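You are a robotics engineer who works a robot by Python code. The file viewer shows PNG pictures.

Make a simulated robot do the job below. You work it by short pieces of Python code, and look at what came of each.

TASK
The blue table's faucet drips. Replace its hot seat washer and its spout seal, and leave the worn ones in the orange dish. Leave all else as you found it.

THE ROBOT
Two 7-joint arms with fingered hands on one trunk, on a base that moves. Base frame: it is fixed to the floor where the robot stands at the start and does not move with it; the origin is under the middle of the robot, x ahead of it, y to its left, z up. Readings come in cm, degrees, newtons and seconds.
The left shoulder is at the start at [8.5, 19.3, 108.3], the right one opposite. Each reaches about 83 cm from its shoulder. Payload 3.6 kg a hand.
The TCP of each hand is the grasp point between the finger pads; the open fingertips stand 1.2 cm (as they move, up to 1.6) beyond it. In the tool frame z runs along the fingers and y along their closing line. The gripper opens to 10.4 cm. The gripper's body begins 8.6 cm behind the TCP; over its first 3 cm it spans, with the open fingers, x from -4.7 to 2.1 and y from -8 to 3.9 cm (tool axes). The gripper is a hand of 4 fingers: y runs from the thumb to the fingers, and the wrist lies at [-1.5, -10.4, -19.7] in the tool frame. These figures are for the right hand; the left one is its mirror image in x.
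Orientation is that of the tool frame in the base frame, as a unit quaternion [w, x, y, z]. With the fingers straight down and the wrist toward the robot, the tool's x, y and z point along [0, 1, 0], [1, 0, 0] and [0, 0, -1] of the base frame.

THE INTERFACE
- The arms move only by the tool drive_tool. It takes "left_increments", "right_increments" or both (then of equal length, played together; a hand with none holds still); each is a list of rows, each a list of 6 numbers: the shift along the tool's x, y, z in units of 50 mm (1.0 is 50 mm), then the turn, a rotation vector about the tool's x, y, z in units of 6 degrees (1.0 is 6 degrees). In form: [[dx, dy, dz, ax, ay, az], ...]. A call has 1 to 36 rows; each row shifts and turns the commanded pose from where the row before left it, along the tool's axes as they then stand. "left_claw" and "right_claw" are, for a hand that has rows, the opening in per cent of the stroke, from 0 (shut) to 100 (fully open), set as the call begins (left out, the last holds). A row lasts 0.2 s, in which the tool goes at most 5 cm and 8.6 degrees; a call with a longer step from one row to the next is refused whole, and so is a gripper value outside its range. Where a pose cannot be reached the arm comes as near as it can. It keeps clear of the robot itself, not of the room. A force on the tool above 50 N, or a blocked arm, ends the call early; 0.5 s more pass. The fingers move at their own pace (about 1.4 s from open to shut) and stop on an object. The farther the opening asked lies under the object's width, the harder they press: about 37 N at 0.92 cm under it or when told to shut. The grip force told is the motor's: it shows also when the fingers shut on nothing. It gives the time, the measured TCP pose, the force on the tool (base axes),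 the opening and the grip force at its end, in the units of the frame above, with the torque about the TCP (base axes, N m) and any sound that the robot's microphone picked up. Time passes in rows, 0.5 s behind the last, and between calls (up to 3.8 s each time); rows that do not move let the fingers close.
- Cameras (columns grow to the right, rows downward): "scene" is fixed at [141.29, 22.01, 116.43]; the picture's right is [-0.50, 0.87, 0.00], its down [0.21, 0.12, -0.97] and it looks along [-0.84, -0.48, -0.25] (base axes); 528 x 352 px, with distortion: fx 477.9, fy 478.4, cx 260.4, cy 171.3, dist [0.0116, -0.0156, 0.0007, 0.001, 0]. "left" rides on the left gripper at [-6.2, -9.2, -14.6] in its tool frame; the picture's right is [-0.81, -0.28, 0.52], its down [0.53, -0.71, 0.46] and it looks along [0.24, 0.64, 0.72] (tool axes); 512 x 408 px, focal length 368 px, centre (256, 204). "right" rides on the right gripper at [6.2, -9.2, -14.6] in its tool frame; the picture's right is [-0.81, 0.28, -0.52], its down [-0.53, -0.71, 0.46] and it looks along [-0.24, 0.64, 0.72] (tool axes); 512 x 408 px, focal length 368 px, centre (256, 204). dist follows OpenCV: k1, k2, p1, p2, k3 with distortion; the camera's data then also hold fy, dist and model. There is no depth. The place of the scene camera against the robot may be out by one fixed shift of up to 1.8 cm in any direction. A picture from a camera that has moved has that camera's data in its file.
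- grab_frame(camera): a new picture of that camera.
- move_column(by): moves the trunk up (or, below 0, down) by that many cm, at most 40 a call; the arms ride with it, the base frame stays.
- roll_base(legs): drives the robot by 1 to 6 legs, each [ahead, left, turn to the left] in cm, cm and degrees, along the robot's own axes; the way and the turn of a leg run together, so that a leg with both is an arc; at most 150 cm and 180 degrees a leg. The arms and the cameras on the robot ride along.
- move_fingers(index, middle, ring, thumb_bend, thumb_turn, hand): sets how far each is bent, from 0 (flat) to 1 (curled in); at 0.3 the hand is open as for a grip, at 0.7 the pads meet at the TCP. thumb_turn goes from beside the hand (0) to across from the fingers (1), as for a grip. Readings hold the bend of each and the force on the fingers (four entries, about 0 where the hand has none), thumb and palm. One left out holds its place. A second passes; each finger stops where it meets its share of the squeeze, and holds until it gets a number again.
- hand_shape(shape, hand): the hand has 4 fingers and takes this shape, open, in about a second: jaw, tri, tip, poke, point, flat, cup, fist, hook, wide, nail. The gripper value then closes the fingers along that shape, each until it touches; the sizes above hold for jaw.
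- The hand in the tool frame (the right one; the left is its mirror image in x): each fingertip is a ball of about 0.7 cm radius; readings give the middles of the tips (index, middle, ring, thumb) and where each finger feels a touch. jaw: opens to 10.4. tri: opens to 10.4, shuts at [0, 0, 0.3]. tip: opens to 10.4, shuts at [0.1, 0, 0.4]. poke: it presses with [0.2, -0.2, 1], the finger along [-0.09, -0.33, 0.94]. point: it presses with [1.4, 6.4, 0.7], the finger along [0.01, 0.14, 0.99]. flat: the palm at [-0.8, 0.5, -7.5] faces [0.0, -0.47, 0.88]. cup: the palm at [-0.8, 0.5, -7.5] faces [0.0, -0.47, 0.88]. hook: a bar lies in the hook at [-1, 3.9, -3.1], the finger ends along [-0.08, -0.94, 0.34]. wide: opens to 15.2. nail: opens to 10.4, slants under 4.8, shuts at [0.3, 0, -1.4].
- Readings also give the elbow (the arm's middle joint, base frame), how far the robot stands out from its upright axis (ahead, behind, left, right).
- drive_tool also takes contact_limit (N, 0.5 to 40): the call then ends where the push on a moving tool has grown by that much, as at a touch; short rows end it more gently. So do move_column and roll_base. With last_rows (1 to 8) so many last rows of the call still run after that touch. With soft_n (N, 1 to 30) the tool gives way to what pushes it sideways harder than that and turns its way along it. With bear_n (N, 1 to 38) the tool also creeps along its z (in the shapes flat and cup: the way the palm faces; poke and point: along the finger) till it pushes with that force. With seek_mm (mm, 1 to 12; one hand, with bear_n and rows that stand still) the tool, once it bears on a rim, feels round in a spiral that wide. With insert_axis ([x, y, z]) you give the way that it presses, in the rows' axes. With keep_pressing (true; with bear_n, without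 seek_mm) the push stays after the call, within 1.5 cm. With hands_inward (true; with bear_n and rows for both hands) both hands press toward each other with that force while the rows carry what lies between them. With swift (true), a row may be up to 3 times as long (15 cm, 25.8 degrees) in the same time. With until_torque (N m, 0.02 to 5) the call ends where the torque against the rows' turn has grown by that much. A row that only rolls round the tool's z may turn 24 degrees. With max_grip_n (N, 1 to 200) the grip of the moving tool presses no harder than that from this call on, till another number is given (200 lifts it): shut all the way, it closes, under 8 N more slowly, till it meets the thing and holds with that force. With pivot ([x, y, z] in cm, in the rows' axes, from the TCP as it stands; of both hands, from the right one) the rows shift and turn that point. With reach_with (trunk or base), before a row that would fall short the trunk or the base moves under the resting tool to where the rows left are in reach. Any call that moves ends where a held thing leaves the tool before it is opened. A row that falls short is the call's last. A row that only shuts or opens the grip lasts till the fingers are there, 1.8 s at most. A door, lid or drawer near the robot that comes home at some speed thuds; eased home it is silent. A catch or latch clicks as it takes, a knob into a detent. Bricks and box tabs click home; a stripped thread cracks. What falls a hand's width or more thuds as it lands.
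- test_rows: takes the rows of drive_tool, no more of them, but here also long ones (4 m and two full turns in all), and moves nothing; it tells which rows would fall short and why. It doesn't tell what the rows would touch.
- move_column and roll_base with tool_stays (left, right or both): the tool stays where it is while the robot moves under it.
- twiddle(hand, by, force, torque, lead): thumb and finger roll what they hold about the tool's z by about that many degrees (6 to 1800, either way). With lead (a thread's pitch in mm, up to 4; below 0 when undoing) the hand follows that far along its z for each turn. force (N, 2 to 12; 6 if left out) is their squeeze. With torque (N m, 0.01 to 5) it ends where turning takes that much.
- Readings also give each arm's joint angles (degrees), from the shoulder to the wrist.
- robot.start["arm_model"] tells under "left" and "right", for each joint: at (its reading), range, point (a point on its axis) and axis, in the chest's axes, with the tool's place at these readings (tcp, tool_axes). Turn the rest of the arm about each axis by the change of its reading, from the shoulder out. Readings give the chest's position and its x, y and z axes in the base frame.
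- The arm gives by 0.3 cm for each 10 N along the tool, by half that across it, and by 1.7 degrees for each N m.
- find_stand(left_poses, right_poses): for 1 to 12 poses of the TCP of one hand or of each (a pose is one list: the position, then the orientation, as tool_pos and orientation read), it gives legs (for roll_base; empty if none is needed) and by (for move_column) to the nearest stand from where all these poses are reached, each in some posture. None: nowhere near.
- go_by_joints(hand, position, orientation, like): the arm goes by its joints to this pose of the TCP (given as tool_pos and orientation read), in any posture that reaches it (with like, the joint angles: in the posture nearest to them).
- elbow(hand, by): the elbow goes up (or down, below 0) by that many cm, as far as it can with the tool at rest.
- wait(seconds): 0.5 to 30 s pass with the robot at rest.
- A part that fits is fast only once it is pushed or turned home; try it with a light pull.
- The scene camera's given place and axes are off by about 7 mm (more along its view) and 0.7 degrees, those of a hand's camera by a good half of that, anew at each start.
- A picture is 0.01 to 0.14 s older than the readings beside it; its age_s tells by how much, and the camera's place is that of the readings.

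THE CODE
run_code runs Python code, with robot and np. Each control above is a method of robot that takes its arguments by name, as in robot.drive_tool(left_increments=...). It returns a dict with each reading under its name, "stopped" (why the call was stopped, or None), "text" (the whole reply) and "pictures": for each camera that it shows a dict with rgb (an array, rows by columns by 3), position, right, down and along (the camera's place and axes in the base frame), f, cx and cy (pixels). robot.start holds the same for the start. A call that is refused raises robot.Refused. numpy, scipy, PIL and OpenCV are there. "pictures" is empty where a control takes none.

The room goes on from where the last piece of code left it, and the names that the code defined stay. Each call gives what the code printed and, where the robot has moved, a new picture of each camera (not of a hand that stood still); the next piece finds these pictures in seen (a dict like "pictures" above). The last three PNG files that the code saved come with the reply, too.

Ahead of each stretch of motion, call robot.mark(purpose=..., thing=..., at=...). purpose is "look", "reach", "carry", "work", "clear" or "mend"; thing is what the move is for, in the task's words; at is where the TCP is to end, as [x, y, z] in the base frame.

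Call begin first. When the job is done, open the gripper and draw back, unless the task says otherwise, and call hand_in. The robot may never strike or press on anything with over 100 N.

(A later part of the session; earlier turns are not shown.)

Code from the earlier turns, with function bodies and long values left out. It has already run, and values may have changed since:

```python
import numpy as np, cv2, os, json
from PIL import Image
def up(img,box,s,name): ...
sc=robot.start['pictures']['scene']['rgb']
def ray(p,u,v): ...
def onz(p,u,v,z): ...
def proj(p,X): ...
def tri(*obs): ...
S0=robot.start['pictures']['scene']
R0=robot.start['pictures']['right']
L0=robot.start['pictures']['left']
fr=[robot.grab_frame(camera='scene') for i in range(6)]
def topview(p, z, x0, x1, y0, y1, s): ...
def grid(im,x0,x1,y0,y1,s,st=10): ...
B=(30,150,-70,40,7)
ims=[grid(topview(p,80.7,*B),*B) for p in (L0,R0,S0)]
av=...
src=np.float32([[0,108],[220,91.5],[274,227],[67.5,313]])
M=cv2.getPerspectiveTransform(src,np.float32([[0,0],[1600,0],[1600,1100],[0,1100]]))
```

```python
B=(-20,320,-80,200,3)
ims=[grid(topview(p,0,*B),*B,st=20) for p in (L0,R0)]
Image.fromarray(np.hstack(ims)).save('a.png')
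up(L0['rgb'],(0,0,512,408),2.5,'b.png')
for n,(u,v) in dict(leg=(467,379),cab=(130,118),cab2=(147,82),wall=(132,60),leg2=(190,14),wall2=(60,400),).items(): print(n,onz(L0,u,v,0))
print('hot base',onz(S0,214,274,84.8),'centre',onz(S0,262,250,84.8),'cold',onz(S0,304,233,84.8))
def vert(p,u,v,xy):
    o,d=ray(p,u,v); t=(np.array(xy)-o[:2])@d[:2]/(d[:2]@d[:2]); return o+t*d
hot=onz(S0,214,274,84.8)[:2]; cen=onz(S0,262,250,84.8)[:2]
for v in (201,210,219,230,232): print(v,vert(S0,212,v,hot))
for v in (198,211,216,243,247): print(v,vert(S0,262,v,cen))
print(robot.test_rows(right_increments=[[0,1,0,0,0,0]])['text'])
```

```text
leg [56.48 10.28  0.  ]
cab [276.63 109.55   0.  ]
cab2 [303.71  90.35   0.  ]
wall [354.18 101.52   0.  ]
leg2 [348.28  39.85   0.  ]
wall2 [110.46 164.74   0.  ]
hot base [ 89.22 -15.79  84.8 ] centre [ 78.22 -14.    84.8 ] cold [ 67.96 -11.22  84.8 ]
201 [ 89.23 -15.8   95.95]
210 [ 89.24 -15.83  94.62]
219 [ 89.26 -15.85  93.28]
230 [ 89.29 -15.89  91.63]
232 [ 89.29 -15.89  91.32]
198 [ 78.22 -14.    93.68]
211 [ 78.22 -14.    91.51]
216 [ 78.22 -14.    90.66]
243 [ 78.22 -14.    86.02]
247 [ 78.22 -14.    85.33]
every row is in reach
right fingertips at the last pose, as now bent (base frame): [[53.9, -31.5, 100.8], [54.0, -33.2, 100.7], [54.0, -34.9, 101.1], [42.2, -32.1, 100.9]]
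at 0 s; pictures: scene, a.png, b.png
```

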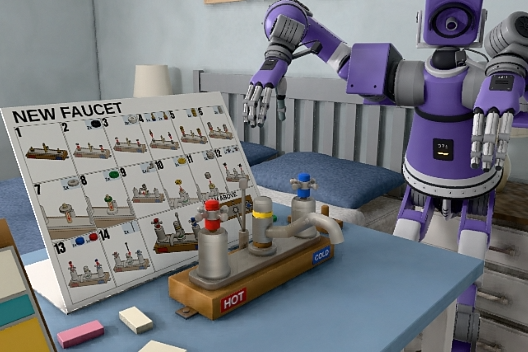

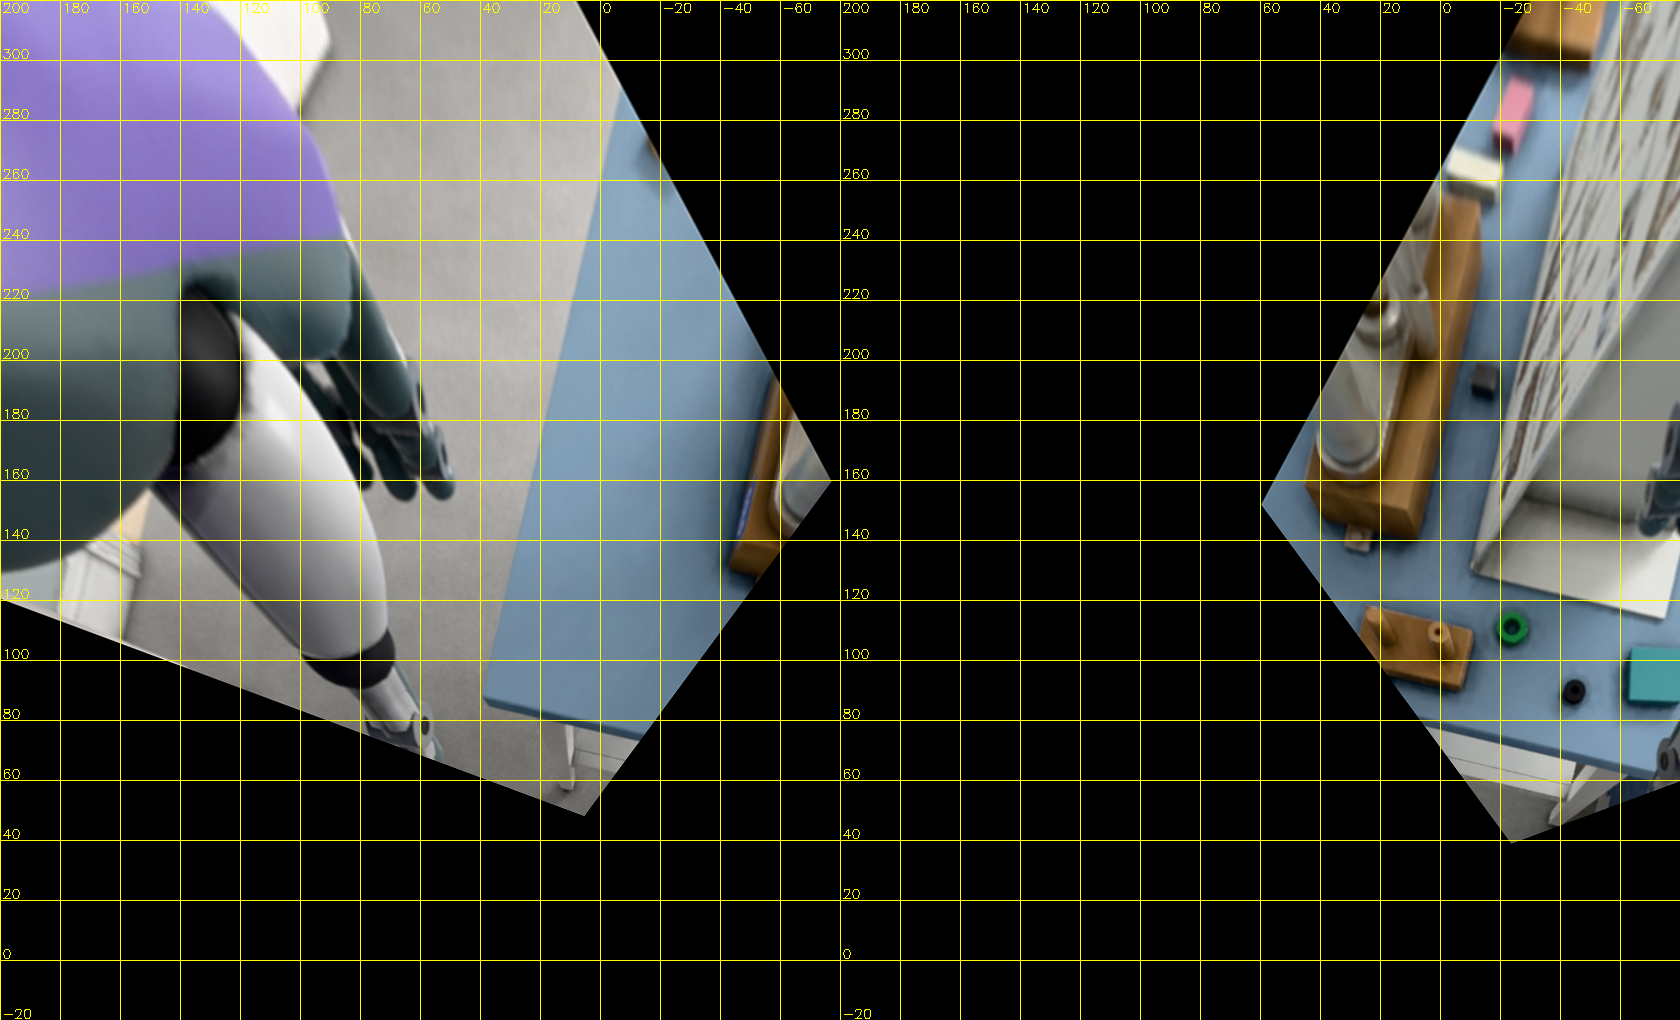

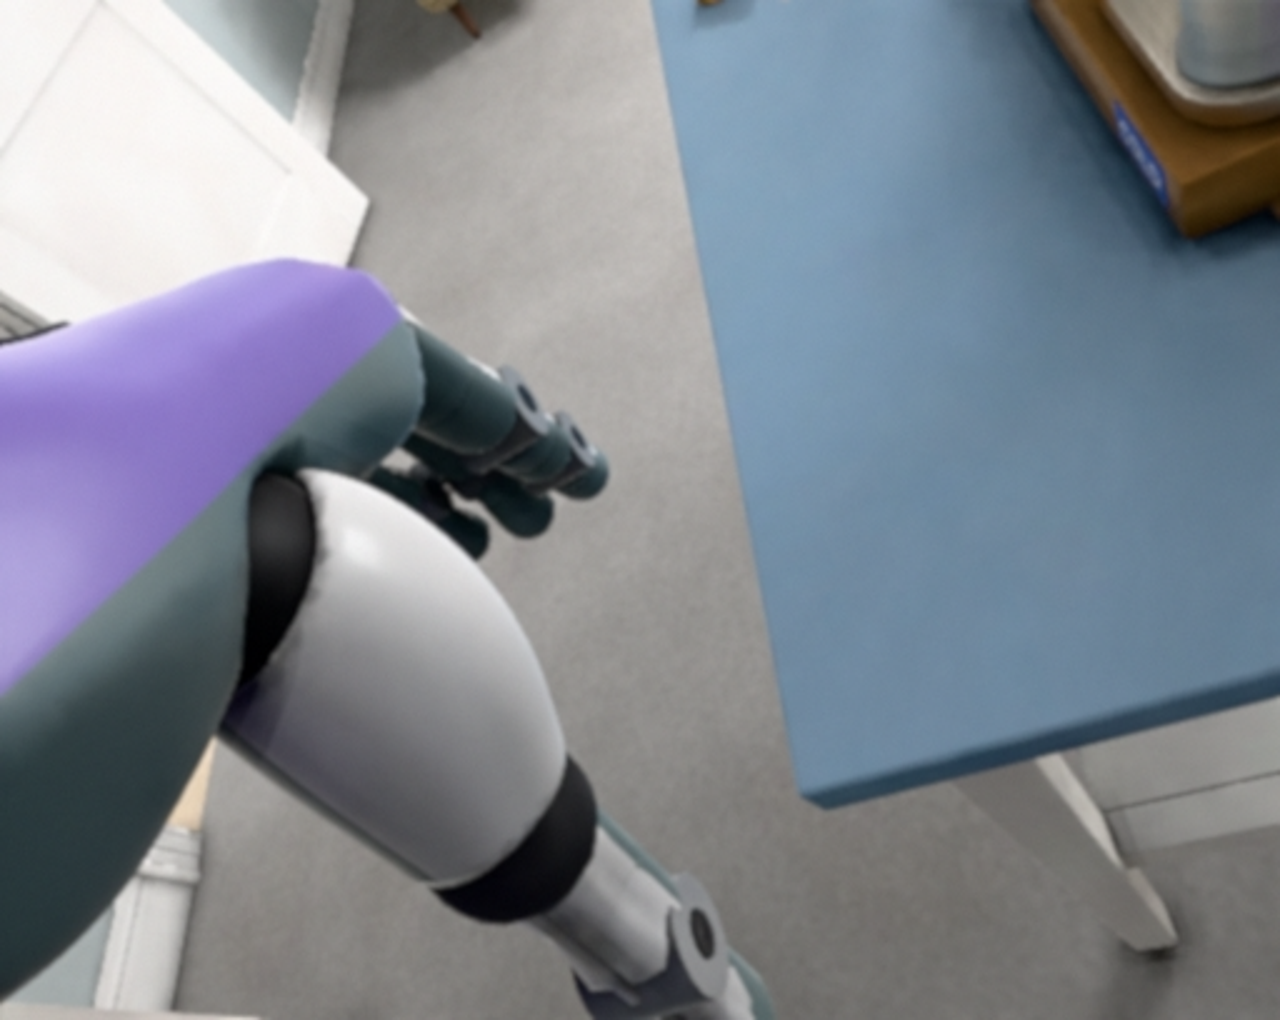

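```python
lib = r'''
import numpy as np, cv2, pickle
from PIL import Image
from scipy.spatial.transform import Rotation as Rot, Slerp
ST=dict(robot.start); LOG=[]; PICS=[]
def q2R(q): return Rot.from_quat([q[1],q[2],q[3],q[0]]).as_matrix()
def R2q(R):
    q=Rot.from_matrix(R).as_quat(); return [q[3],q[0],q[1],q[2]]
RD=np.array([[0,1,0],[1,0,0],[0,0,-1.]])
def Ry(deg): return Rot.from_euler('z',deg,degrees=True).as_matrix()@RD
def pose(h): return np.array(ST[h+'_tool_pos'],float),q2R(ST[h+'_orientation'])
def yaw_of(R): return np.degrees(np.arctan2(R[1,1],R[0,1]))
def keep(r,tag=''):
    for k,v in r.items():
        if k not in('pictures',): ST[k]=v
    LOG.append({k:v for k,v in r.items() if k!='pictures'})
    return r
def show(h,r=None):
    r=r or ST
    p,R=pose(h)
    print(f"[{h}] t={ST.get('clock')} pos",p,"yaw %.1f tilt"%yaw_of(R),np.degrees(R[:2,2]).round(1),"F",ST[h+'_contact_force'],"T",ST[h+'_ft_torque'],"gap",ST[h+'_finger_gap'],"grip",ST[h+'_grip_force'],"stopped:",ST['stopped'])
    print('    tips',ST[h+'_fingertips'],'ff',ST[h+'_finger forces'],'q',ST[h+'_joint angles'])
    ex=[l for l in r['text'].split('\n') if not l.startswith(('left_','right_','clock','trunk travel','robot x','stands out','chest')) or ('touch' in l)]
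    if ex: print('    ',' | '.join(ex))
def snap(cam,tag=''):
    p=dict(robot.grab_frame(camera=cam)['pictures'][cam]); p['cam']=cam; p['tag']=tag
    if cam!='scene':
        p['tp'],p['tR']=pose(cam); p['tips']=np.array(ST[cam+'_fingertips'])
    PICS.append(p); p['id']=len(PICS)-1
    return p
def path_pts(P,Rs,rad):
    # dense polyline with rounded corners; returns points and waypoint-parameter
    pts=[P[0]];par=[0.]
    n=len(P)
    for i in range(1,n):
        if i<n-1:
            a=P[i-1]-P[i];b=P[i+1]-P[i];la=np.linalg.norm(a)+1e-9;lb=np.linalg.norm(b)+1e-9
            r=rad[i-1] if hasattr(rad,'__len__') else rad
            ra=min(r,la*(.5 if i>1 else 1));rb=min(r,lb*(.5 if i<n-2 else 1))
            A=P[i]+a/la*ra;Bq=P[i]+b/lb*rb;sa=i-ra/la;sb=i+rb/lb
            p0=pts[-1];s0=par[-1]
            for t in np.linspace(0,1,30)[1:]: pts.append(p0+(A-p0)*t);par.append(s0+(sa-s0)*t)
            for t in np.linspace(0,1,30)[1:]:
                pts.append((1-t)**2*A+2*t*(1-t)*P[i]+t*t*Bq);par.append((1-t)**2*sa+2*t*(1-t)*i+t*t*sb)
        else:
            p0=pts[-1];s0=par[-1]
            for t in np.linspace(0,1,30)[1:]: pts.append(p0+(P[i]-p0)*t);par.append(s0+(i-s0)*t)
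    pts=np.array(pts);par=np.clip(np.array(par),0,n-1)
    return pts,par,Slerp(np.arange(n),Rot.from_matrix(np.array(Rs)))
def plan(h,wps,v=3.5,w=7.,rad=3.,n=None,start=None):
    p0,R0=start or pose(h)
    P=[p0];Rs=[R0]
    for wp in wps:
        if isinstance(wp,tuple): p,R=wp
        else: p,R=wp,None
        if R is None: R=Rs[-1]
        elif np.isscalar(R): R=Ry(R)
        P.append(np.array(p,float));Rs.append(R)
    pts,par,sl=path_pts(P,Rs,rad)
    ro=sl(par)
    dl=np.linalg.norm(np.diff(pts,axis=0),axis=1);da=np.degrees((ro[:-1].inv()*ro[1:]).magnitude())
    c=np.concatenate([[0],np.cumsum(np.maximum(dl/v,da/w)+1e-9)])
    need=int(np.ceil(c[-1]+ (1.4 if c[-1]>1 else 0)))
    N=max(n or 0,need,1)
    wt=np.minimum(1,np.minimum((np.arange(N)+.8)/2.3,(N-np.arange(N)-.3)/2.6));wt/=wt.sum()
    s=np.cumsum(wt)*c[-1]
    rows=[];pp,RR=p0,R0
    for x in s:
        p=np.array([np.interp(x,c,pts[:,k]) for k in range(3)]);R=sl(np.interp(x,c,par)).as_matrix()
        rows.append(list(RR.T@(p-pp)/5)+list(np.degrees(Rot.from_matrix(RR.T@R).as_rotvec())/6));pp,RR=p,R
    return [[float(a) for a in r] for r in rows]
def drive(h,rows,claw=None,quiet=False,**kw):
    a={h+'_increments':rows}
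    if claw is not None: a[h+'_claw']=float(claw)
    r=keep(robot.drive_tool(**a,**kw))
    if not quiet: show(h,r)
    return r
def go(h,wps,claw=None,v=3.5,w=7.,rad=3.,n=None,still=0,quiet=False,**kw):
    return drive(h,plan(h,wps,v,w,rad,n)+[[0.]*6]*still,claw,quiet,**kw)
def go2(lw,rw,lclaw=None,rclaw=None,v=3.5,w=7.,rad=3.,**kw):
    n=max(len(plan('left',lw,v,w,rad)),len(plan('right',rw,v,w,rad)))
    a=dict(left_increments=plan('left',lw,v,w,rad,n),right_increments=plan('right',rw,v,w,rad,n))
    if lclaw is not None:a['left_claw']=float(lclaw)
    if rclaw is not None:a['right_claw']=float(rclaw)
    r=keep(robot.drive_tool(**a,**kw));show('left',r);show('right',r);return r
def test(h,wps,**k):
    print(robot.test_rows(**{h+'_increments':plan(h,wps,**k)})['text'])
def pct(cm): return 100*cm/10.4
def crop(p,c,half,s,name=None,marks=None):
    u,v=c; x0=int(round(u-half));y0=int(round(v-half))
    M=np.array([[s,0,-(x0-.5)*s-.5],[0,s,-(y0-.5)*s-.5]],float)
    im=cv2.warpAffine(p['rgb'],M,(int(2*half*s),int(2*half*s)),flags=cv2.INTER_CUBIC)
    st=10 if half<70 else 20
    for x in range((x0//st+1)*st,x0+2*half,st):
        X=int(M[0,0]*x+M[0,2]);cv2.line(im,(X,0),(X,8),(255,255,0),1);cv2.putText(im,str(x),(X-12,20),0,.4,(255,255,0),1)
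    for y in range((y0//st+1)*st,y0+2*half,st):
        Y=int(M[1,1]*y+M[1,2]);cv2.line(im,(0,Y),(8,Y),(255,255,0),1);cv2.putText(im,str(y),(10,Y+4),0,.4,(255,255,0),1)
    for m in (marks or []):
        pts,col=m
        for q in np.atleast_2d(pts): cv2.circle(im,(int(round(M[0,0]*q[0]+M[0,2])),int(round(M[1,1]*q[1]+M[1,2]))),1,col,-1)
    if name: Image.fromarray(im).save(name)
    return im
def circ(c,r,n=40):
    t=np.linspace(0,2*np.pi,n,endpoint=False); return np.array(c)+np.stack([r*np.cos(t),r*np.sin(t),0*t],1)
def save(ims,name): Image.fromarray(np.hstack(ims)).save(name)
'''
open('lib.py','w').write(lib); exec(lib)
print(ST['right_orientation'],ST['right_tool_pos'])
R0=snap('right','start');L0=snap('left','start');S0=snap('scene','start')
w=onz(R0,169.5,271,81.5);g=onz(R0,144,195,81.5);print(w,g)
save([crop(R0,(169,272),25,12,marks=[(proj(R0,circ(w,1.0)),(255,0,0))]),crop(R0,(144,195),25,12,marks=[(proj(R0,circ(g,1.5)),(255,0,0))])],'a.png')
test('right',[(w+[0,0,8],0),(w,0)])
```

```text
[0.0, 0.707, 0.707, 0.0] [43.16, -32.07, 101.12]
[ 50.43 -31.63  81.5 ] [ 56.58 -25.47  81.5 ]
every row is in reach
right fingertips at the last pose, as now bent (base frame): [[56.2, -31.1, 81.2], [56.3, -32.8, 81.1], [56.3, -34.5, 81.5], [44.5, -31.7, 81.3]]
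at 0 s; pictures: scene, a.png
```

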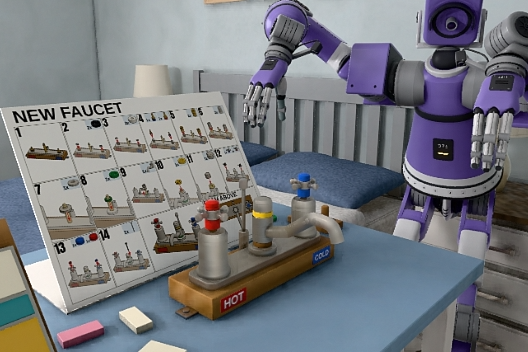

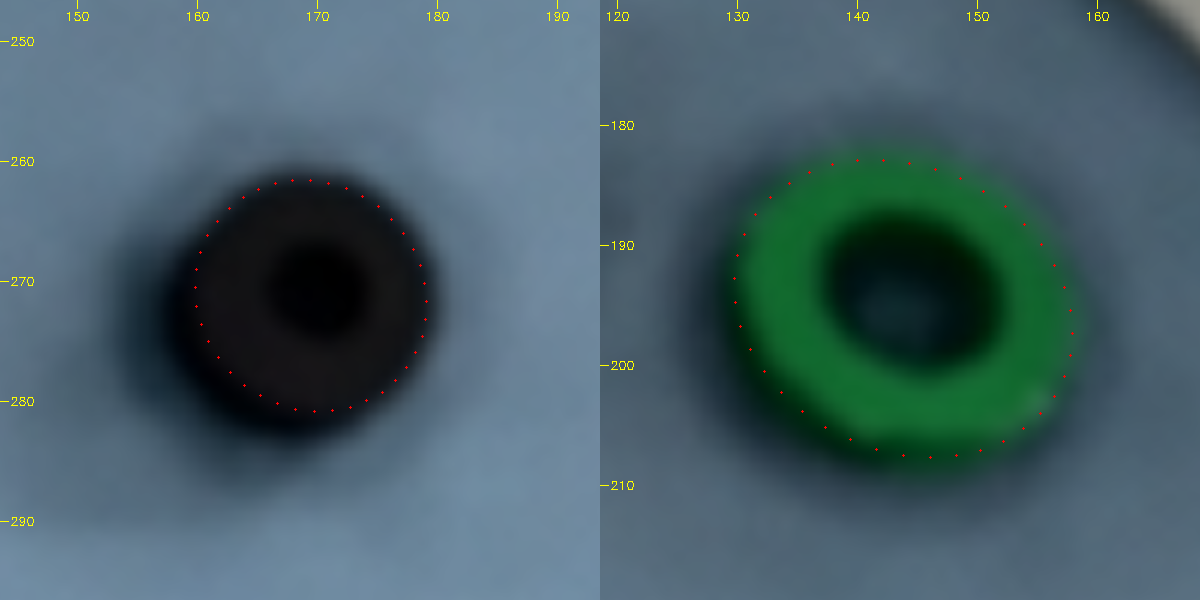

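```python
robot.mark(purpose='reach',thing='new seat washer',at=[50.4,-31.6,81.7])
r=keep(robot.hand_shape(shape='tri',hand='right'));show('right',r)
r=go('right',[([50.4,-31.6,93],0),([50.4,-31.6,87.5],0)],claw=pct(4.2))
print(r['text'])
R1=snap('right','above washer')
tp,tR=pose('right')
crop(R1,(256,230),200,2.5,'a.png',marks=[(proj(R1,circ(w,1.0)),(255,0,0)),(proj(R1,circ(g,1.5)),(255,0,0)),(proj(R1,tp+R1['tips']@tR.T),(0,255,0))])
```

```text
[right] t=0.9 pos [ 43.16 -32.07 101.12] yaw 0.0 tilt [0. 0.] F [-0.7, 0.4, 0.0] T [0.02, -0.04, -0.01] gap 10.22 grip 0.0 stopped: None
    tips [[0.81, 5.81, 0.26], [-0.88, 5.94, 0.39], [-2.46, -0.7, -5.01], [-0.04, -5.85, 0.22]] ff [0.1, 0.1, 0.0, 0.0, 0.0, 0.1] q [48.9, 125.1, -7.7, 129.7, 99.1, -45.5, 40.5]
[right] t=2.7 pos [ 50.28 -31.56  87.45] yaw 0.0 tilt [0. 0.] F [-0.4, -0.6, 0.8] T [-0.01, 0.0, 0.02] gap 4.14 grip 0.0 stopped: None
    tips [[0.91, 2.77, 0.37], [-0.91, 2.78, 0.35], [-2.59, -0.77, -5.57], [0.03, -2.91, 0.31]] ff [0.0, 0.1, 0.1, 0.0, 0.0, 0.1] q [7.6, 121.7, 7.3, 121.7, 64.7, -33.4, 66.5]
     right joints allow a turn about the tool's z of: [140.0, -10.0]
clock: 2.7
left_tool_pos: [52.06, 13.78, 99.01]
left_orientation: [0.0, 0.707, 0.707, 0.0]
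left_contact_force: [0.2, -0.1, -0.2]
left_ft_torque: [-0.01, -0.01, -0.01]
left_finger_gap: 10.37
left_grip_force: 0.1
left_shape: jaw
left_bend: [0.3, 0.3, 0.3, 0.3, 0.97]
left_finger forces: [0.0, 0.0, 0.0, 0.1, 0.1, 0.0]
left_fingertips: [[-0.58, 5.82, 0.34], [1.09, 5.99, 0.43], [2.79, 6.02, -0.01], [0.04, -5.88, 0.26]]
left_joint angles: [100.0, 34.7, -38.4, 120.1, 50.0, -115.2, 53.5]
left_elbow: [33.53, 35.41, 100.06]
right_tool_pos: [50.28, -31.56, 87.45]
right_orientation: [0.0, 0.707, 0.707, 0.0]
right_contact_force: [-0.4, -0.6, 0.8]
right_ft_torque: [-0.01, 0.0, 0.02]
right_finger_gap: 4.14
right_grip_force: 0.0
right_shape: tri
right_bend: [0.54, 0.54, 0.95, 0.54, 1.0]
right_finger forces: [0.0, 0.1, 0.1, 0.0, 0.0, 0.1]
right_fingertips: [[0.91, 2.77, 0.37], [-0.91, 2.78, 0.35], [-2.59, -0.77, -5.57], [0.03, -2.91, 0.31]]
right_joint angles: [7.6, 121.7, 7.3, 121.7, 64.7, -33.4, 66.5]
right_elbow: [18.29, -45.55, 121.95]
right joints allow a turn about the tool's z of: [140.0, -10.0]
trunk travel left (down, up): [-31.3, 22.3]
robot x, y, heading: [0.38, -0.08, 0.1]
stands out: [59.7, 28.2, 43.1, 53.5]
chest position: [6.84, 0.1, 109.27]
chest axes: [[0.8329, 0.0, -0.5534], [0.0, 1.0, 0.0001], [0.5534, -0.0001, 0.8329]]
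at 3 s; pictures: scene, right, a.png
```

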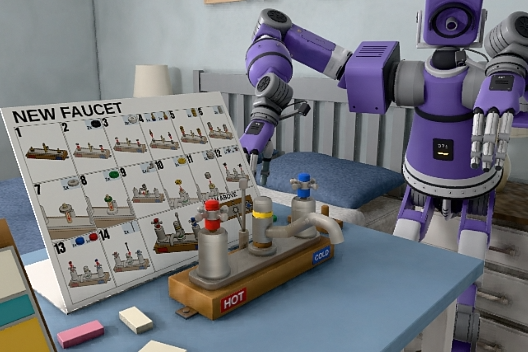

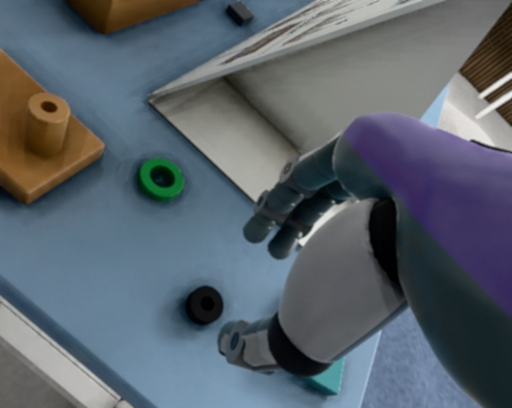

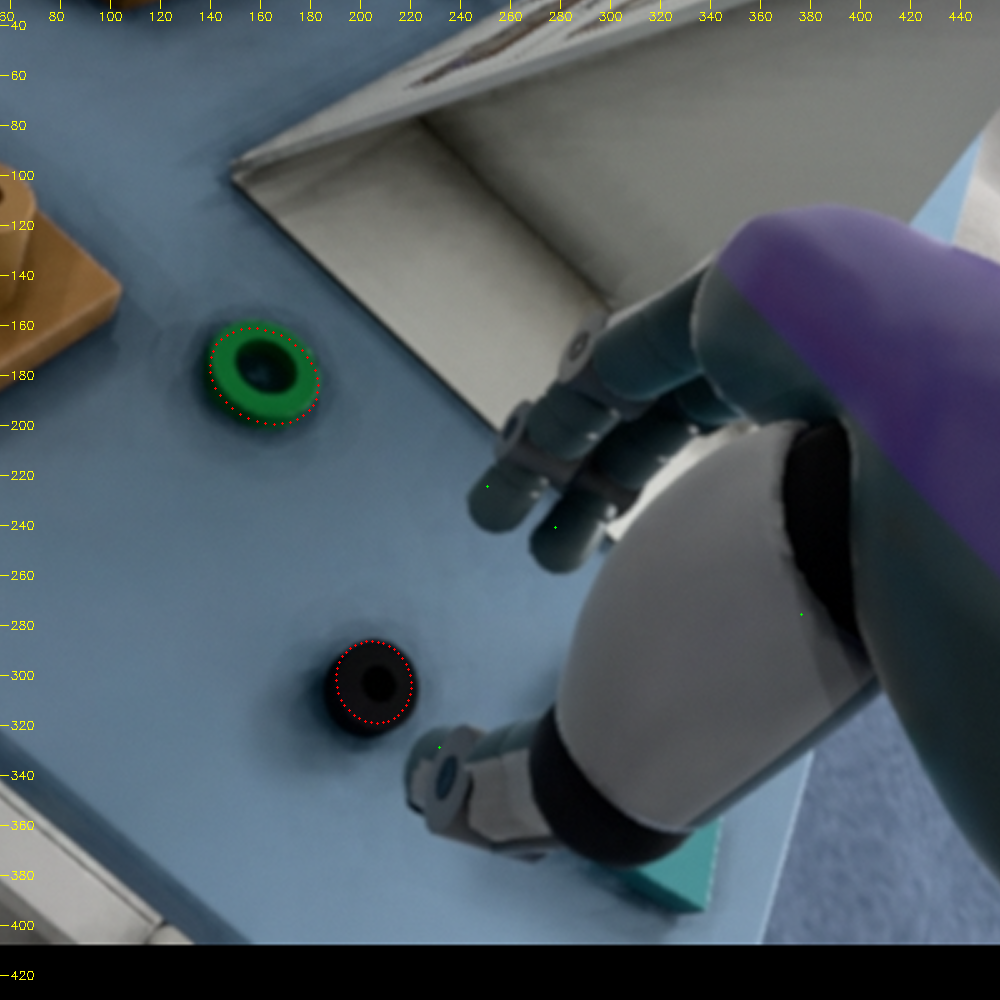

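```python
save([crop(R1,(265,238),35,8),crop(R1,(235,338),35,8),crop(R0,(285,200),35,8)],'a.png')
save([crop(R1,(205,305),25,10),crop(R1,(161,179),25,10),crop(R1,(49,108),25,10)],'b.png')
save([crop(R0,(80,162),20,10),crop(R0,(140,142),20,10),crop(R1,(150,101),20,10),crop(R0,(215,385),20,10)],'c.png')
for p in (R0,R1): print(proj(p,p['tp']+p['tips']@p['tR'].T), p['tR'].T@(p['position']-p['tp']),p['tR'].T@p['along'])
```

```text
[[269.55 185.26]
 [291.23 200.7 ]
 [318.22 212.14]
 [208.94 395.95]] [  6.    -9.24 -14.62] [-0.24  0.64  0.73]
[[250.56 223.93]
 [277.53 240.68]
 [376.06 275.37]
 [231.2  328.52]] [  6.1   -9.24 -14.72] [-0.24  0.65  0.72]
at 3 s; pictures: a.png, b.png, c.png
```

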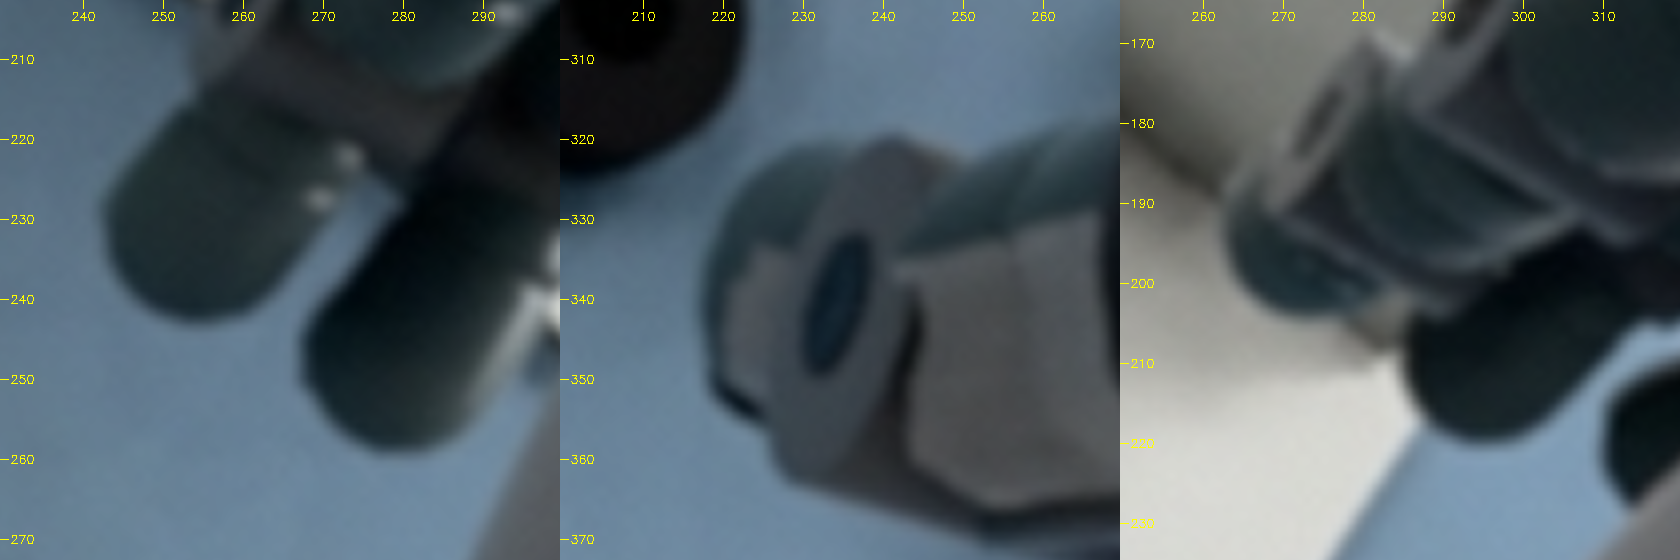

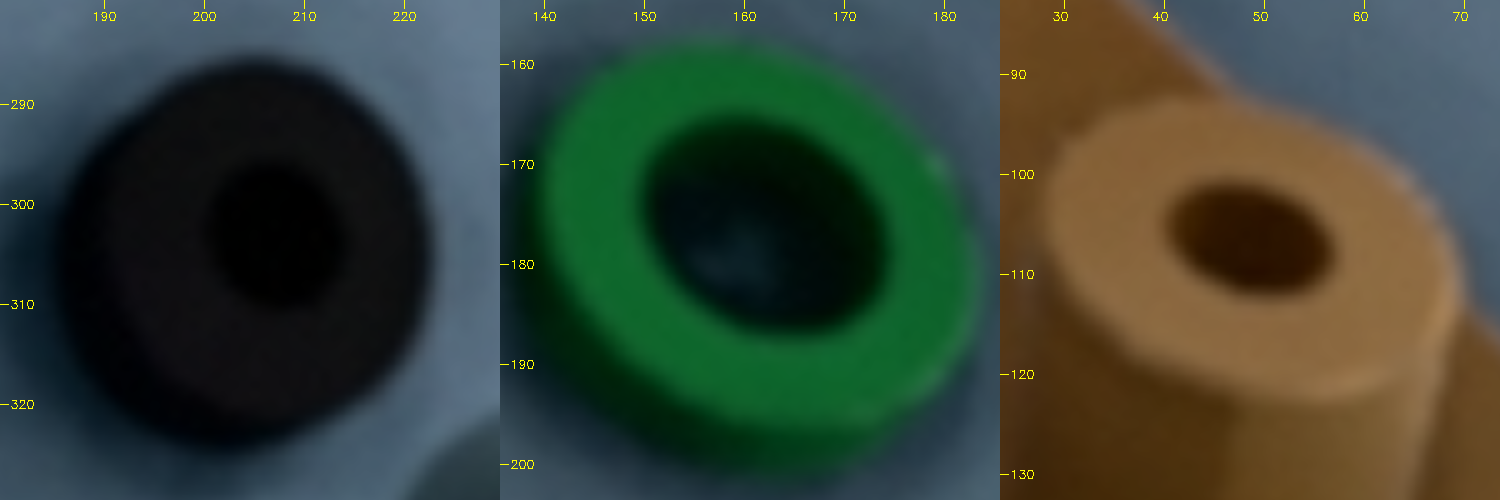

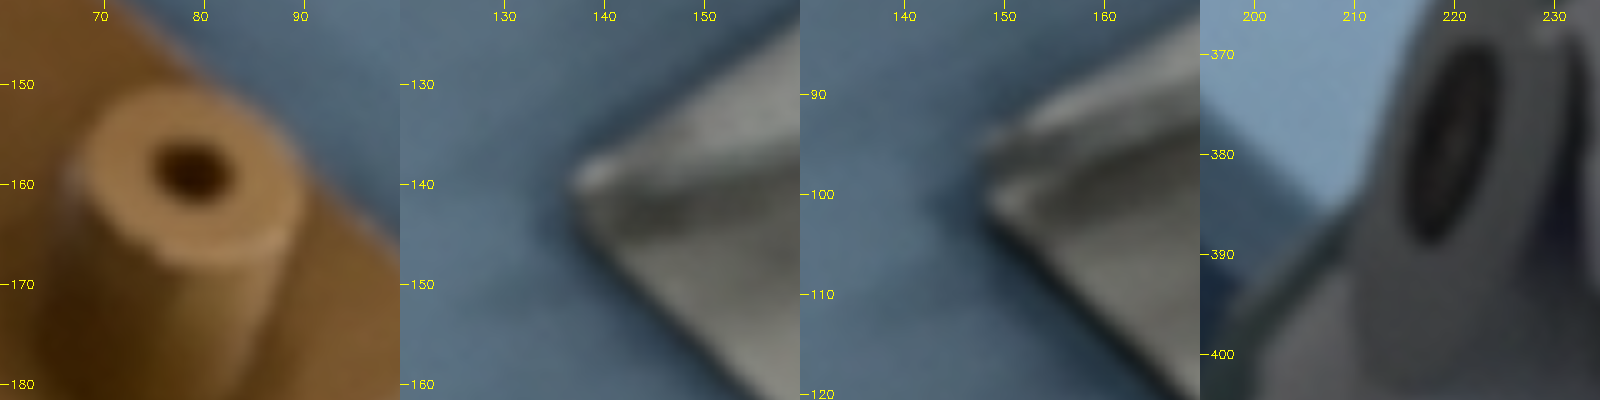

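```python
lib2 = r'''
from scipy.optimize import least_squares
def orth(M):
    U,_,V=np.linalg.svd(M);return U@V
NOM={'right':(np.array([6.17,-9.2,-14.63]),orth(np.array([[-.811,.275,-.5165],[-.5323,-.7136,.4556],[-.2433,.6443,.725]]).T)),
     'left':(np.array([-6.17,-9.2,-14.63]),orth(np.array([[-.811,-.275,.5165],[.5323,-.7136,.4556],[.2433,.6443,.725]]).T))}
DEL={'right':np.zeros(6),'left':np.zeros(6),'scene':np.zeros(6)}
def rv(d): return Rot.from_rotvec(np.radians(d)).as_matrix()
def rawcam(p):
    o=np.array(p['position'],float);R=orth(np.array([p['right'],p['down'],p['along']]).T)
    if p['cam']!='scene':
        o2=p['tp']+p['tR']@NOM[p['cam']][0];R2=p['tR']@NOM[p['cam']][1]
        o=(o+o2)/2;R=orth(R+R2)
    return o,R
def mk(p,o,R):
    q=dict(p);q['position']=o;q['right'],q['down'],q['along']=R.T;return q
def cor(p,d=None,e=None):
    d=DEL[p['cam']] if d is None else d
    o,R=rawcam(p)
    if e is not None: o=o+e[:3];R=rv(e[3:])@R
    return mk(p,o+R@d[:3],R@rv(d[3:]))
def toolcam(cam,d=None):
    d=DEL[cam] if d is None else d
    o,R=NOM[cam];return mk(dict(f=367.5,cx=256.,cy=204.),o+R@d[:3],R@rv(d[3:]))
OBS=[];TIPS=[];PRI={};PT={}
def pj(q,X):
    c=X-q['position'];z=c@q['along'];x=c@q['right']/z;y=c@q['down']/z
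    if 'dist' in q:
        k1,k2,p1,p2,_=q['dist'];r2=x*x+y*y;f=1+k1*r2+k2*r2*r2
        x,y=x*f+2*p1*x*y+p2*(r2+2*x*x),y*f+p1*(r2+2*y*y)+2*p2*x*y
    return np.array([q['cx']+q['f']*x,q['cy']+q.get('fy',q['f'])*y])
def ob(name,p,u,v,s=.6): OBS.append((name,p['id'],u,v,s))
def tipob(p,i,u,v,s=1.): TIPS.append((p['id'],i,u,v,s))
def ba(verbose=True):
    names=sorted({o[0] for o in OBS});ids=sorted({o[1] for o in OBS if PICS[o[1]]['cam']!='scene'})
    cams=['right','left','scene']
    for n in names:
        if n not in PT:
            oo=[(cor(PICS[o[1]]),o[2],o[3]) for o in OBS if o[0]==n]
            PT[n]=tri(*oo)[0] if len(oo)>1 else onz(*oo[0],85)
    x0=np.concatenate([DEL[c] for c in cams]+[np.zeros(6*len(ids))]+[PT[n] for n in names])
    def un(x):
        D={c:x[6*i:6*i+6] for i,c in enumerate(cams)};E={k:x[18+6*i:24+6*i] for i,k in enumerate(ids)}
        b=18+6*len(ids);return D,E,{n:x[b+3*i:b+3*i+3] for i,n in enumerate(names)}
    def f(x):
        D,E,P=un(x);Q={}
        res=[]
        for n,k,u,v,s in OBS:
            if k not in Q: Q[k]=cor(PICS[k],D[PICS[k]['cam']],E.get(k))
            res+=list((pj(Q[k],P[n])-[u,v])/s)
        TC={c:toolcam(c,D[c]) for c in cams[:2]}
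        for k,i,u,v,s in TIPS: res+=list((pj(TC[PICS[k]['cam']],PICS[k]['tips'][i])-[u,v])/s)
        for c in cams[:2]: res+=list(D[c]/[.25,.25,.25,.3,.3,.3])
        res+=list(D['scene']/[1,1,1.3,.5,.5,.5])
        for k in ids: res+=list(E[k]/[.05,.05,.05,.08,.08,.08])
        for g in PRI.values(): res+=list(np.atleast_1d(g(P)))
        return np.array(res)
    s=least_squares(f,x0,loss='soft_l1',f_scale=2.);D,E,P=un(s.x)
    DEL.update({c:D[c].copy() for c in D});PT.update({n:P[n].copy() for n in P})
    cov=np.linalg.pinv(s.jac.T@s.jac);sd=un(np.sqrt(np.diag(cov)))[2]
    if verbose:
        for c in cams: print(c,DEL[c])
        for n in names: print(n,PT[n],'+-',sd[n])
        r=s.fun
        print('big',[(o[0],o[1],r[2*i:2*i+2].round(1).tolist()) for i,o in enumerate(OBS) if np.abs(r[2*i:2*i+2]).max()>2],'tips',r[2*len(OBS):2*len(OBS)+2*len(TIPS)].round(1))
'''
open('lib2.py','w').write(lib2); exec(lib2)
tipob(R1,0,254.5,231);tipob(R1,1,279,247.3);tipob(R1,3,232.8,336,2);tipob(R0,0,273.8,193.3);tipob(R0,1,295.3,209.6)
ob('washer',R0,170,270.8,.4);ob('washer',R1,207.1,303.2,.4)
ob('seal',R0,144.7,194,.4);ob('seal',R1,162,176.2,.4)
ob('peghole',R0,78.9,158.9,.4);ob('peghole',R1,48.7,106.4,.4)
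ob('sheetc',R0,137.3,143.3,.8);ob('sheetc',R1,148,101.5,.8)
ba()
q=cor(R1)
W=PT['washer'];G=PT['seal']
save([crop(R1,(205,305),25,12,marks=[(proj(q,circ(W,1.0)),(255,0,0)),(proj(q,circ(W-[0,0,.8],1.0)),(0,255,0)),(proj(q,circ(W,.43)),(255,0,0))]),
      crop(R1,(161,179),25,12,marks=[(proj(q,circ(G,1.5)),(255,0,0)),(proj(q,circ(G-[0,0,.6],1.5)),(255,255,0)),(proj(q,circ(G,.83)),(255,0,0))])],'a.png')
```

```text
right [-0.01 -0.31 -0.02  0.09 -0.19 -0.19]
left [-0.  0.  0. -0. -0. -0.]
scene [-0.  0.  0. -0. -0. -0.]
peghole [ 53.26 -18.89  86.42] +- [0.28 0.15 0.37]
seal [ 56.2  -25.07  82.7 ] +- [0.54 0.09 0.73]
sheetc [ 62.26 -21.2   81.61] +- [0.74 0.18 0.78]
washer [ 49.95 -31.02  83.15] +- [0.23 0.15 0.46]
big [] tips [-0.7 -0.5  1.7 -0.   0.8  0.4 -0.6  0.5 -0.6 -0.5]
at 3 s; pictures: a.png
```

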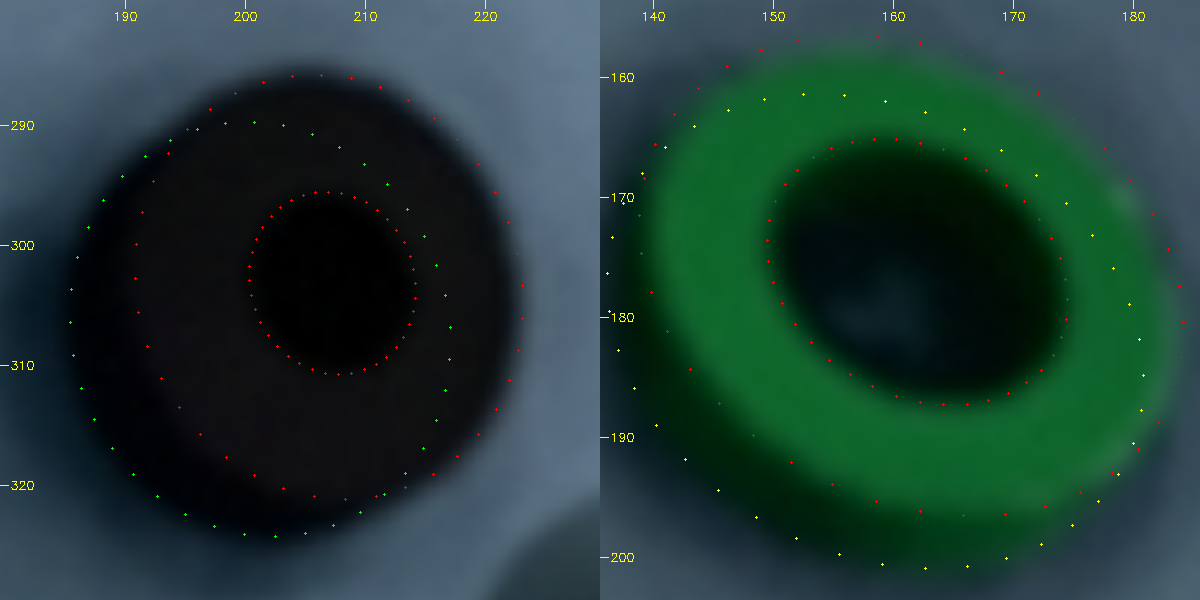

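```python
robot.mark(purpose='reach',thing='new seat washer',at=[50.1,-31.15,82.8])
r=go('right',[([50.1,-31.15,84.6],0),([50.1,-31.15,81.6],0)],v=.3,rad=1,contact_limit=2.5)
R2=snap('right','at washer');q=cor(R2)
crop(R2,(256,280),70,7,'a.png',marks=[(proj(q,circ(W,1.0)),(255,0,0)),(proj(toolcam('right'),R2['tips']),(0,255,0))])
```

```text
[right] t=6.8 pos [ 50.26 -31.3   83.15] yaw 0.0 tilt [0. 0.] F [-0.4, -0.8, -0.5] T [-0.03, -0.02, 0.03] gap 4.15 grip 0.1 stopped: stopped in row 18 (right hand): the force on the tool changed by as much as was asked; the commanded pose now lies on the row's line, as far along as the tool got
    tips [[0.91, 2.77, 0.37], [-0.79, 2.88, 0.45], [-2.59, -0.77, -5.57], [0.03, -2.91, 0.31]] ff [0.0, 0.1, 0.1, 0.0, 0.1, 0.0] q [-2.9, 118.3, 12.4, 121.5, 52.3, -34.6, 74.4]
     right joints allow a turn about the tool's z of: [130.0, -20.0] | stopped in row 18 (right hand): the force on the tool changed by as much as was asked; the commanded pose now lies on the row's line, as far along as the tool got
at 7 s; pictures: scene, right, a.png
```

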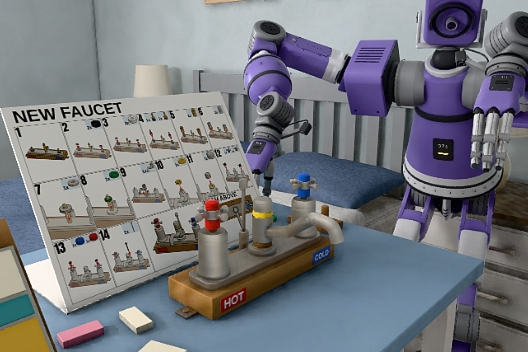

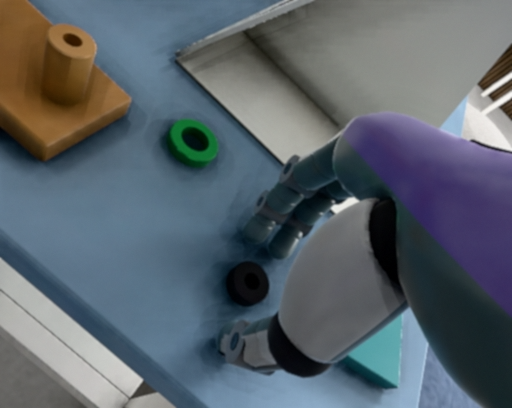

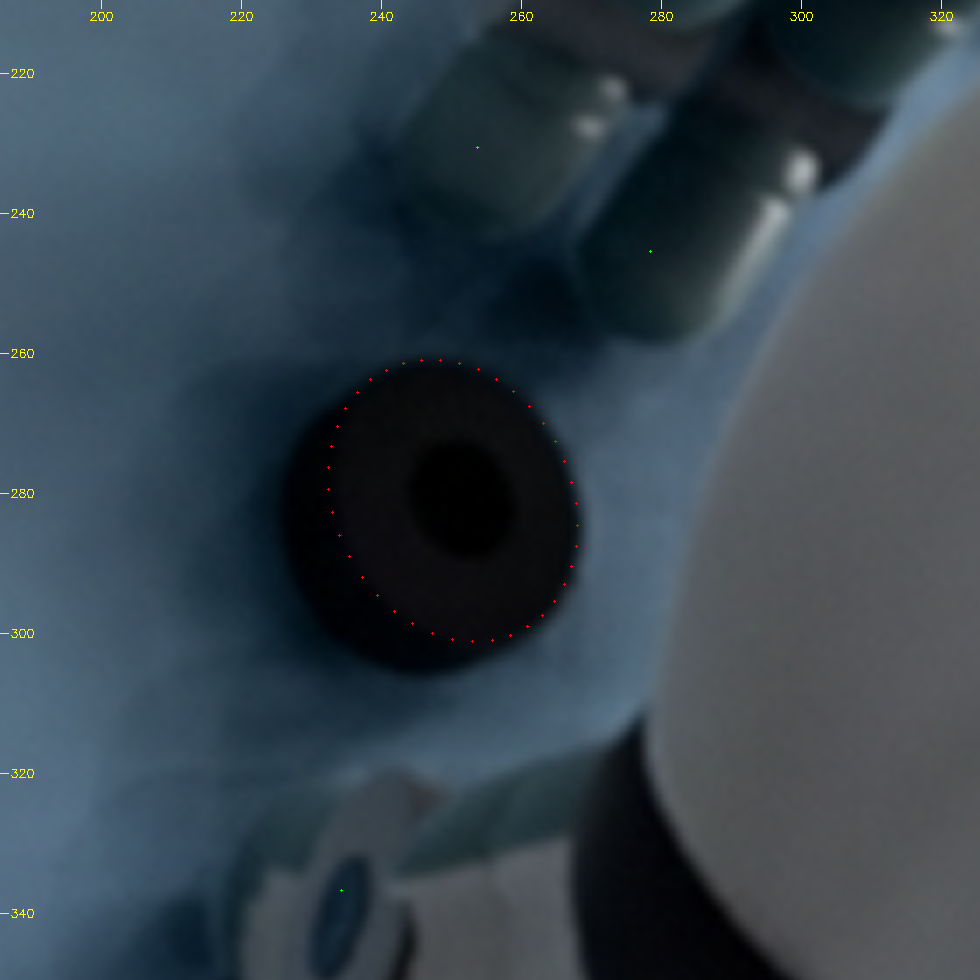

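```python
save([crop(R2,(193,142),28,9),crop(R2,(72,40),28,9),crop(R2,(178,58),28,9)],'a.png')
tc=toolcam('right')
for z in (0.1,0.2,0.3,0.4): print(z,onz(tc,251.6,280.7,z))
print(R2['tR'].T@(R2['position']-R2['tp']))
```

```text
0.1 [ 0.2  -0.13  0.1 ]
0.2 [ 0.16 -0.07  0.2 ]
0.3 [ 0.12 -0.01  0.3 ]
0.4 [0.07 0.05 0.4 ]
[  6.14  -9.4  -14.57]
at 7 s; pictures: a.png
```

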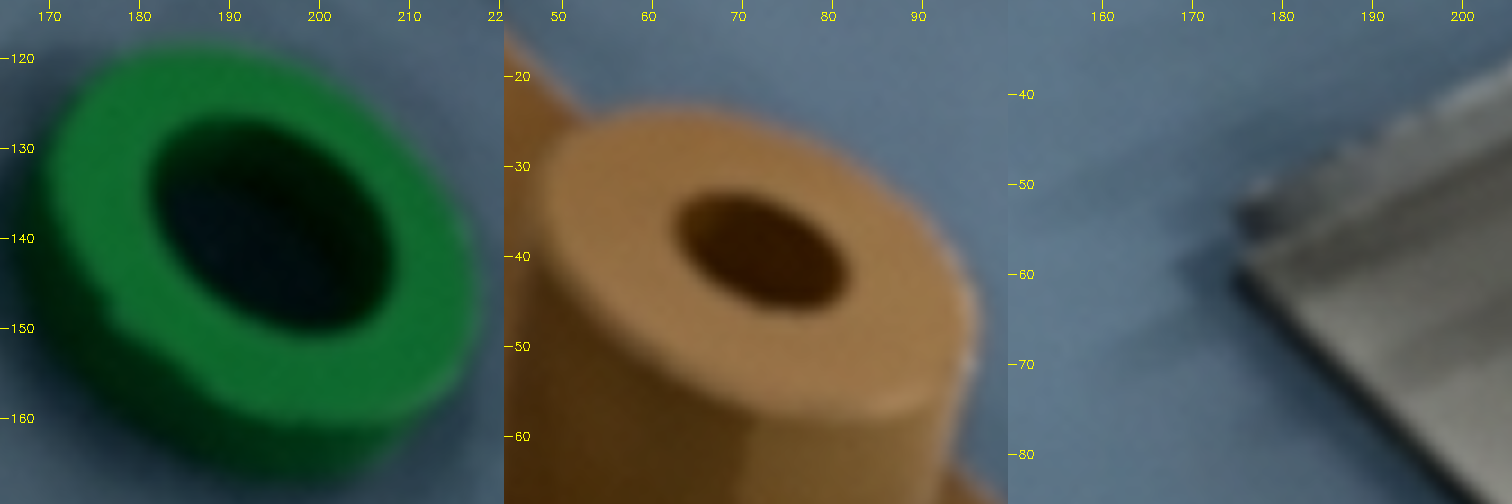

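```python
ob('washer',R2,251.6,280.7,.4);ob('seal',R2,194.8,138.6,.4);ob('peghole',R2,72.2,39.4,.4);ob('sheetc',R2,174.6,59.8,.8)
PRI['wz']=lambda P:(P['washer'][2]-82.87)/.1
ba()
Z=[[0.]*6]
r=drive('right',Z*3,claw=0,max_grip_n=8,bear_n=2)
R3=snap('right','washer gripped')
crop(R3,(256,280),70,7,'a.png',marks=[(proj(toolcam('right'),R3['tips']),(0,255,0))])
```

```text
right [-0.06 -0.31  0.    0.09 -0.05 -0.26]
left [-0.  0. -0.  0.  0. -0.]
scene [-0.  0. -0.  0. -0. -0.]
peghole [ 53.31 -18.94  86.35] +- [0.16 0.09 0.18]
seal [ 56.23 -25.13  82.69] +- [0.2  0.07 0.22]
sheetc [ 62.07 -21.31  81.83] +- [0.36 0.11 0.33]
washer [ 50.11 -31.14  82.88] +- [0.09 0.07 0.09]
big [] tips [-0.7 -0.5  1.7  0.   0.8  0.4 -0.6  0.5 -0.6 -0.5]
[right] t=8.3 pos [ 50.06 -31.36  83.25] yaw 0.0 tilt [-0.2  0. ] F [-0.9, -0.2, 2.0] T [0.03, 0.08, 0.03] gap 1.12 grip 7.9 stopped: None
    tips [[0.92, 1.18, 0.49], [-0.83, 1.22, 0.39], [-2.59, -0.77, -5.57], [0.03, -1.93, 0.45]] ff [2.4, 1.5, 0.0, 0.0, 6.1, 0.0] q [-2.4, 118.2, 12.0, 121.6, 52.7, -34.5, 74.0]
     right_touch: [[0.57, 0.73, 0.55], [-0.49, 0.85, 0.48], -, [0.09, -1.64, 0.64]] | right joints allow a turn about the tool's z of: [130.0, -20.0]
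at 8 s; pictures: scene, right, a.png
```

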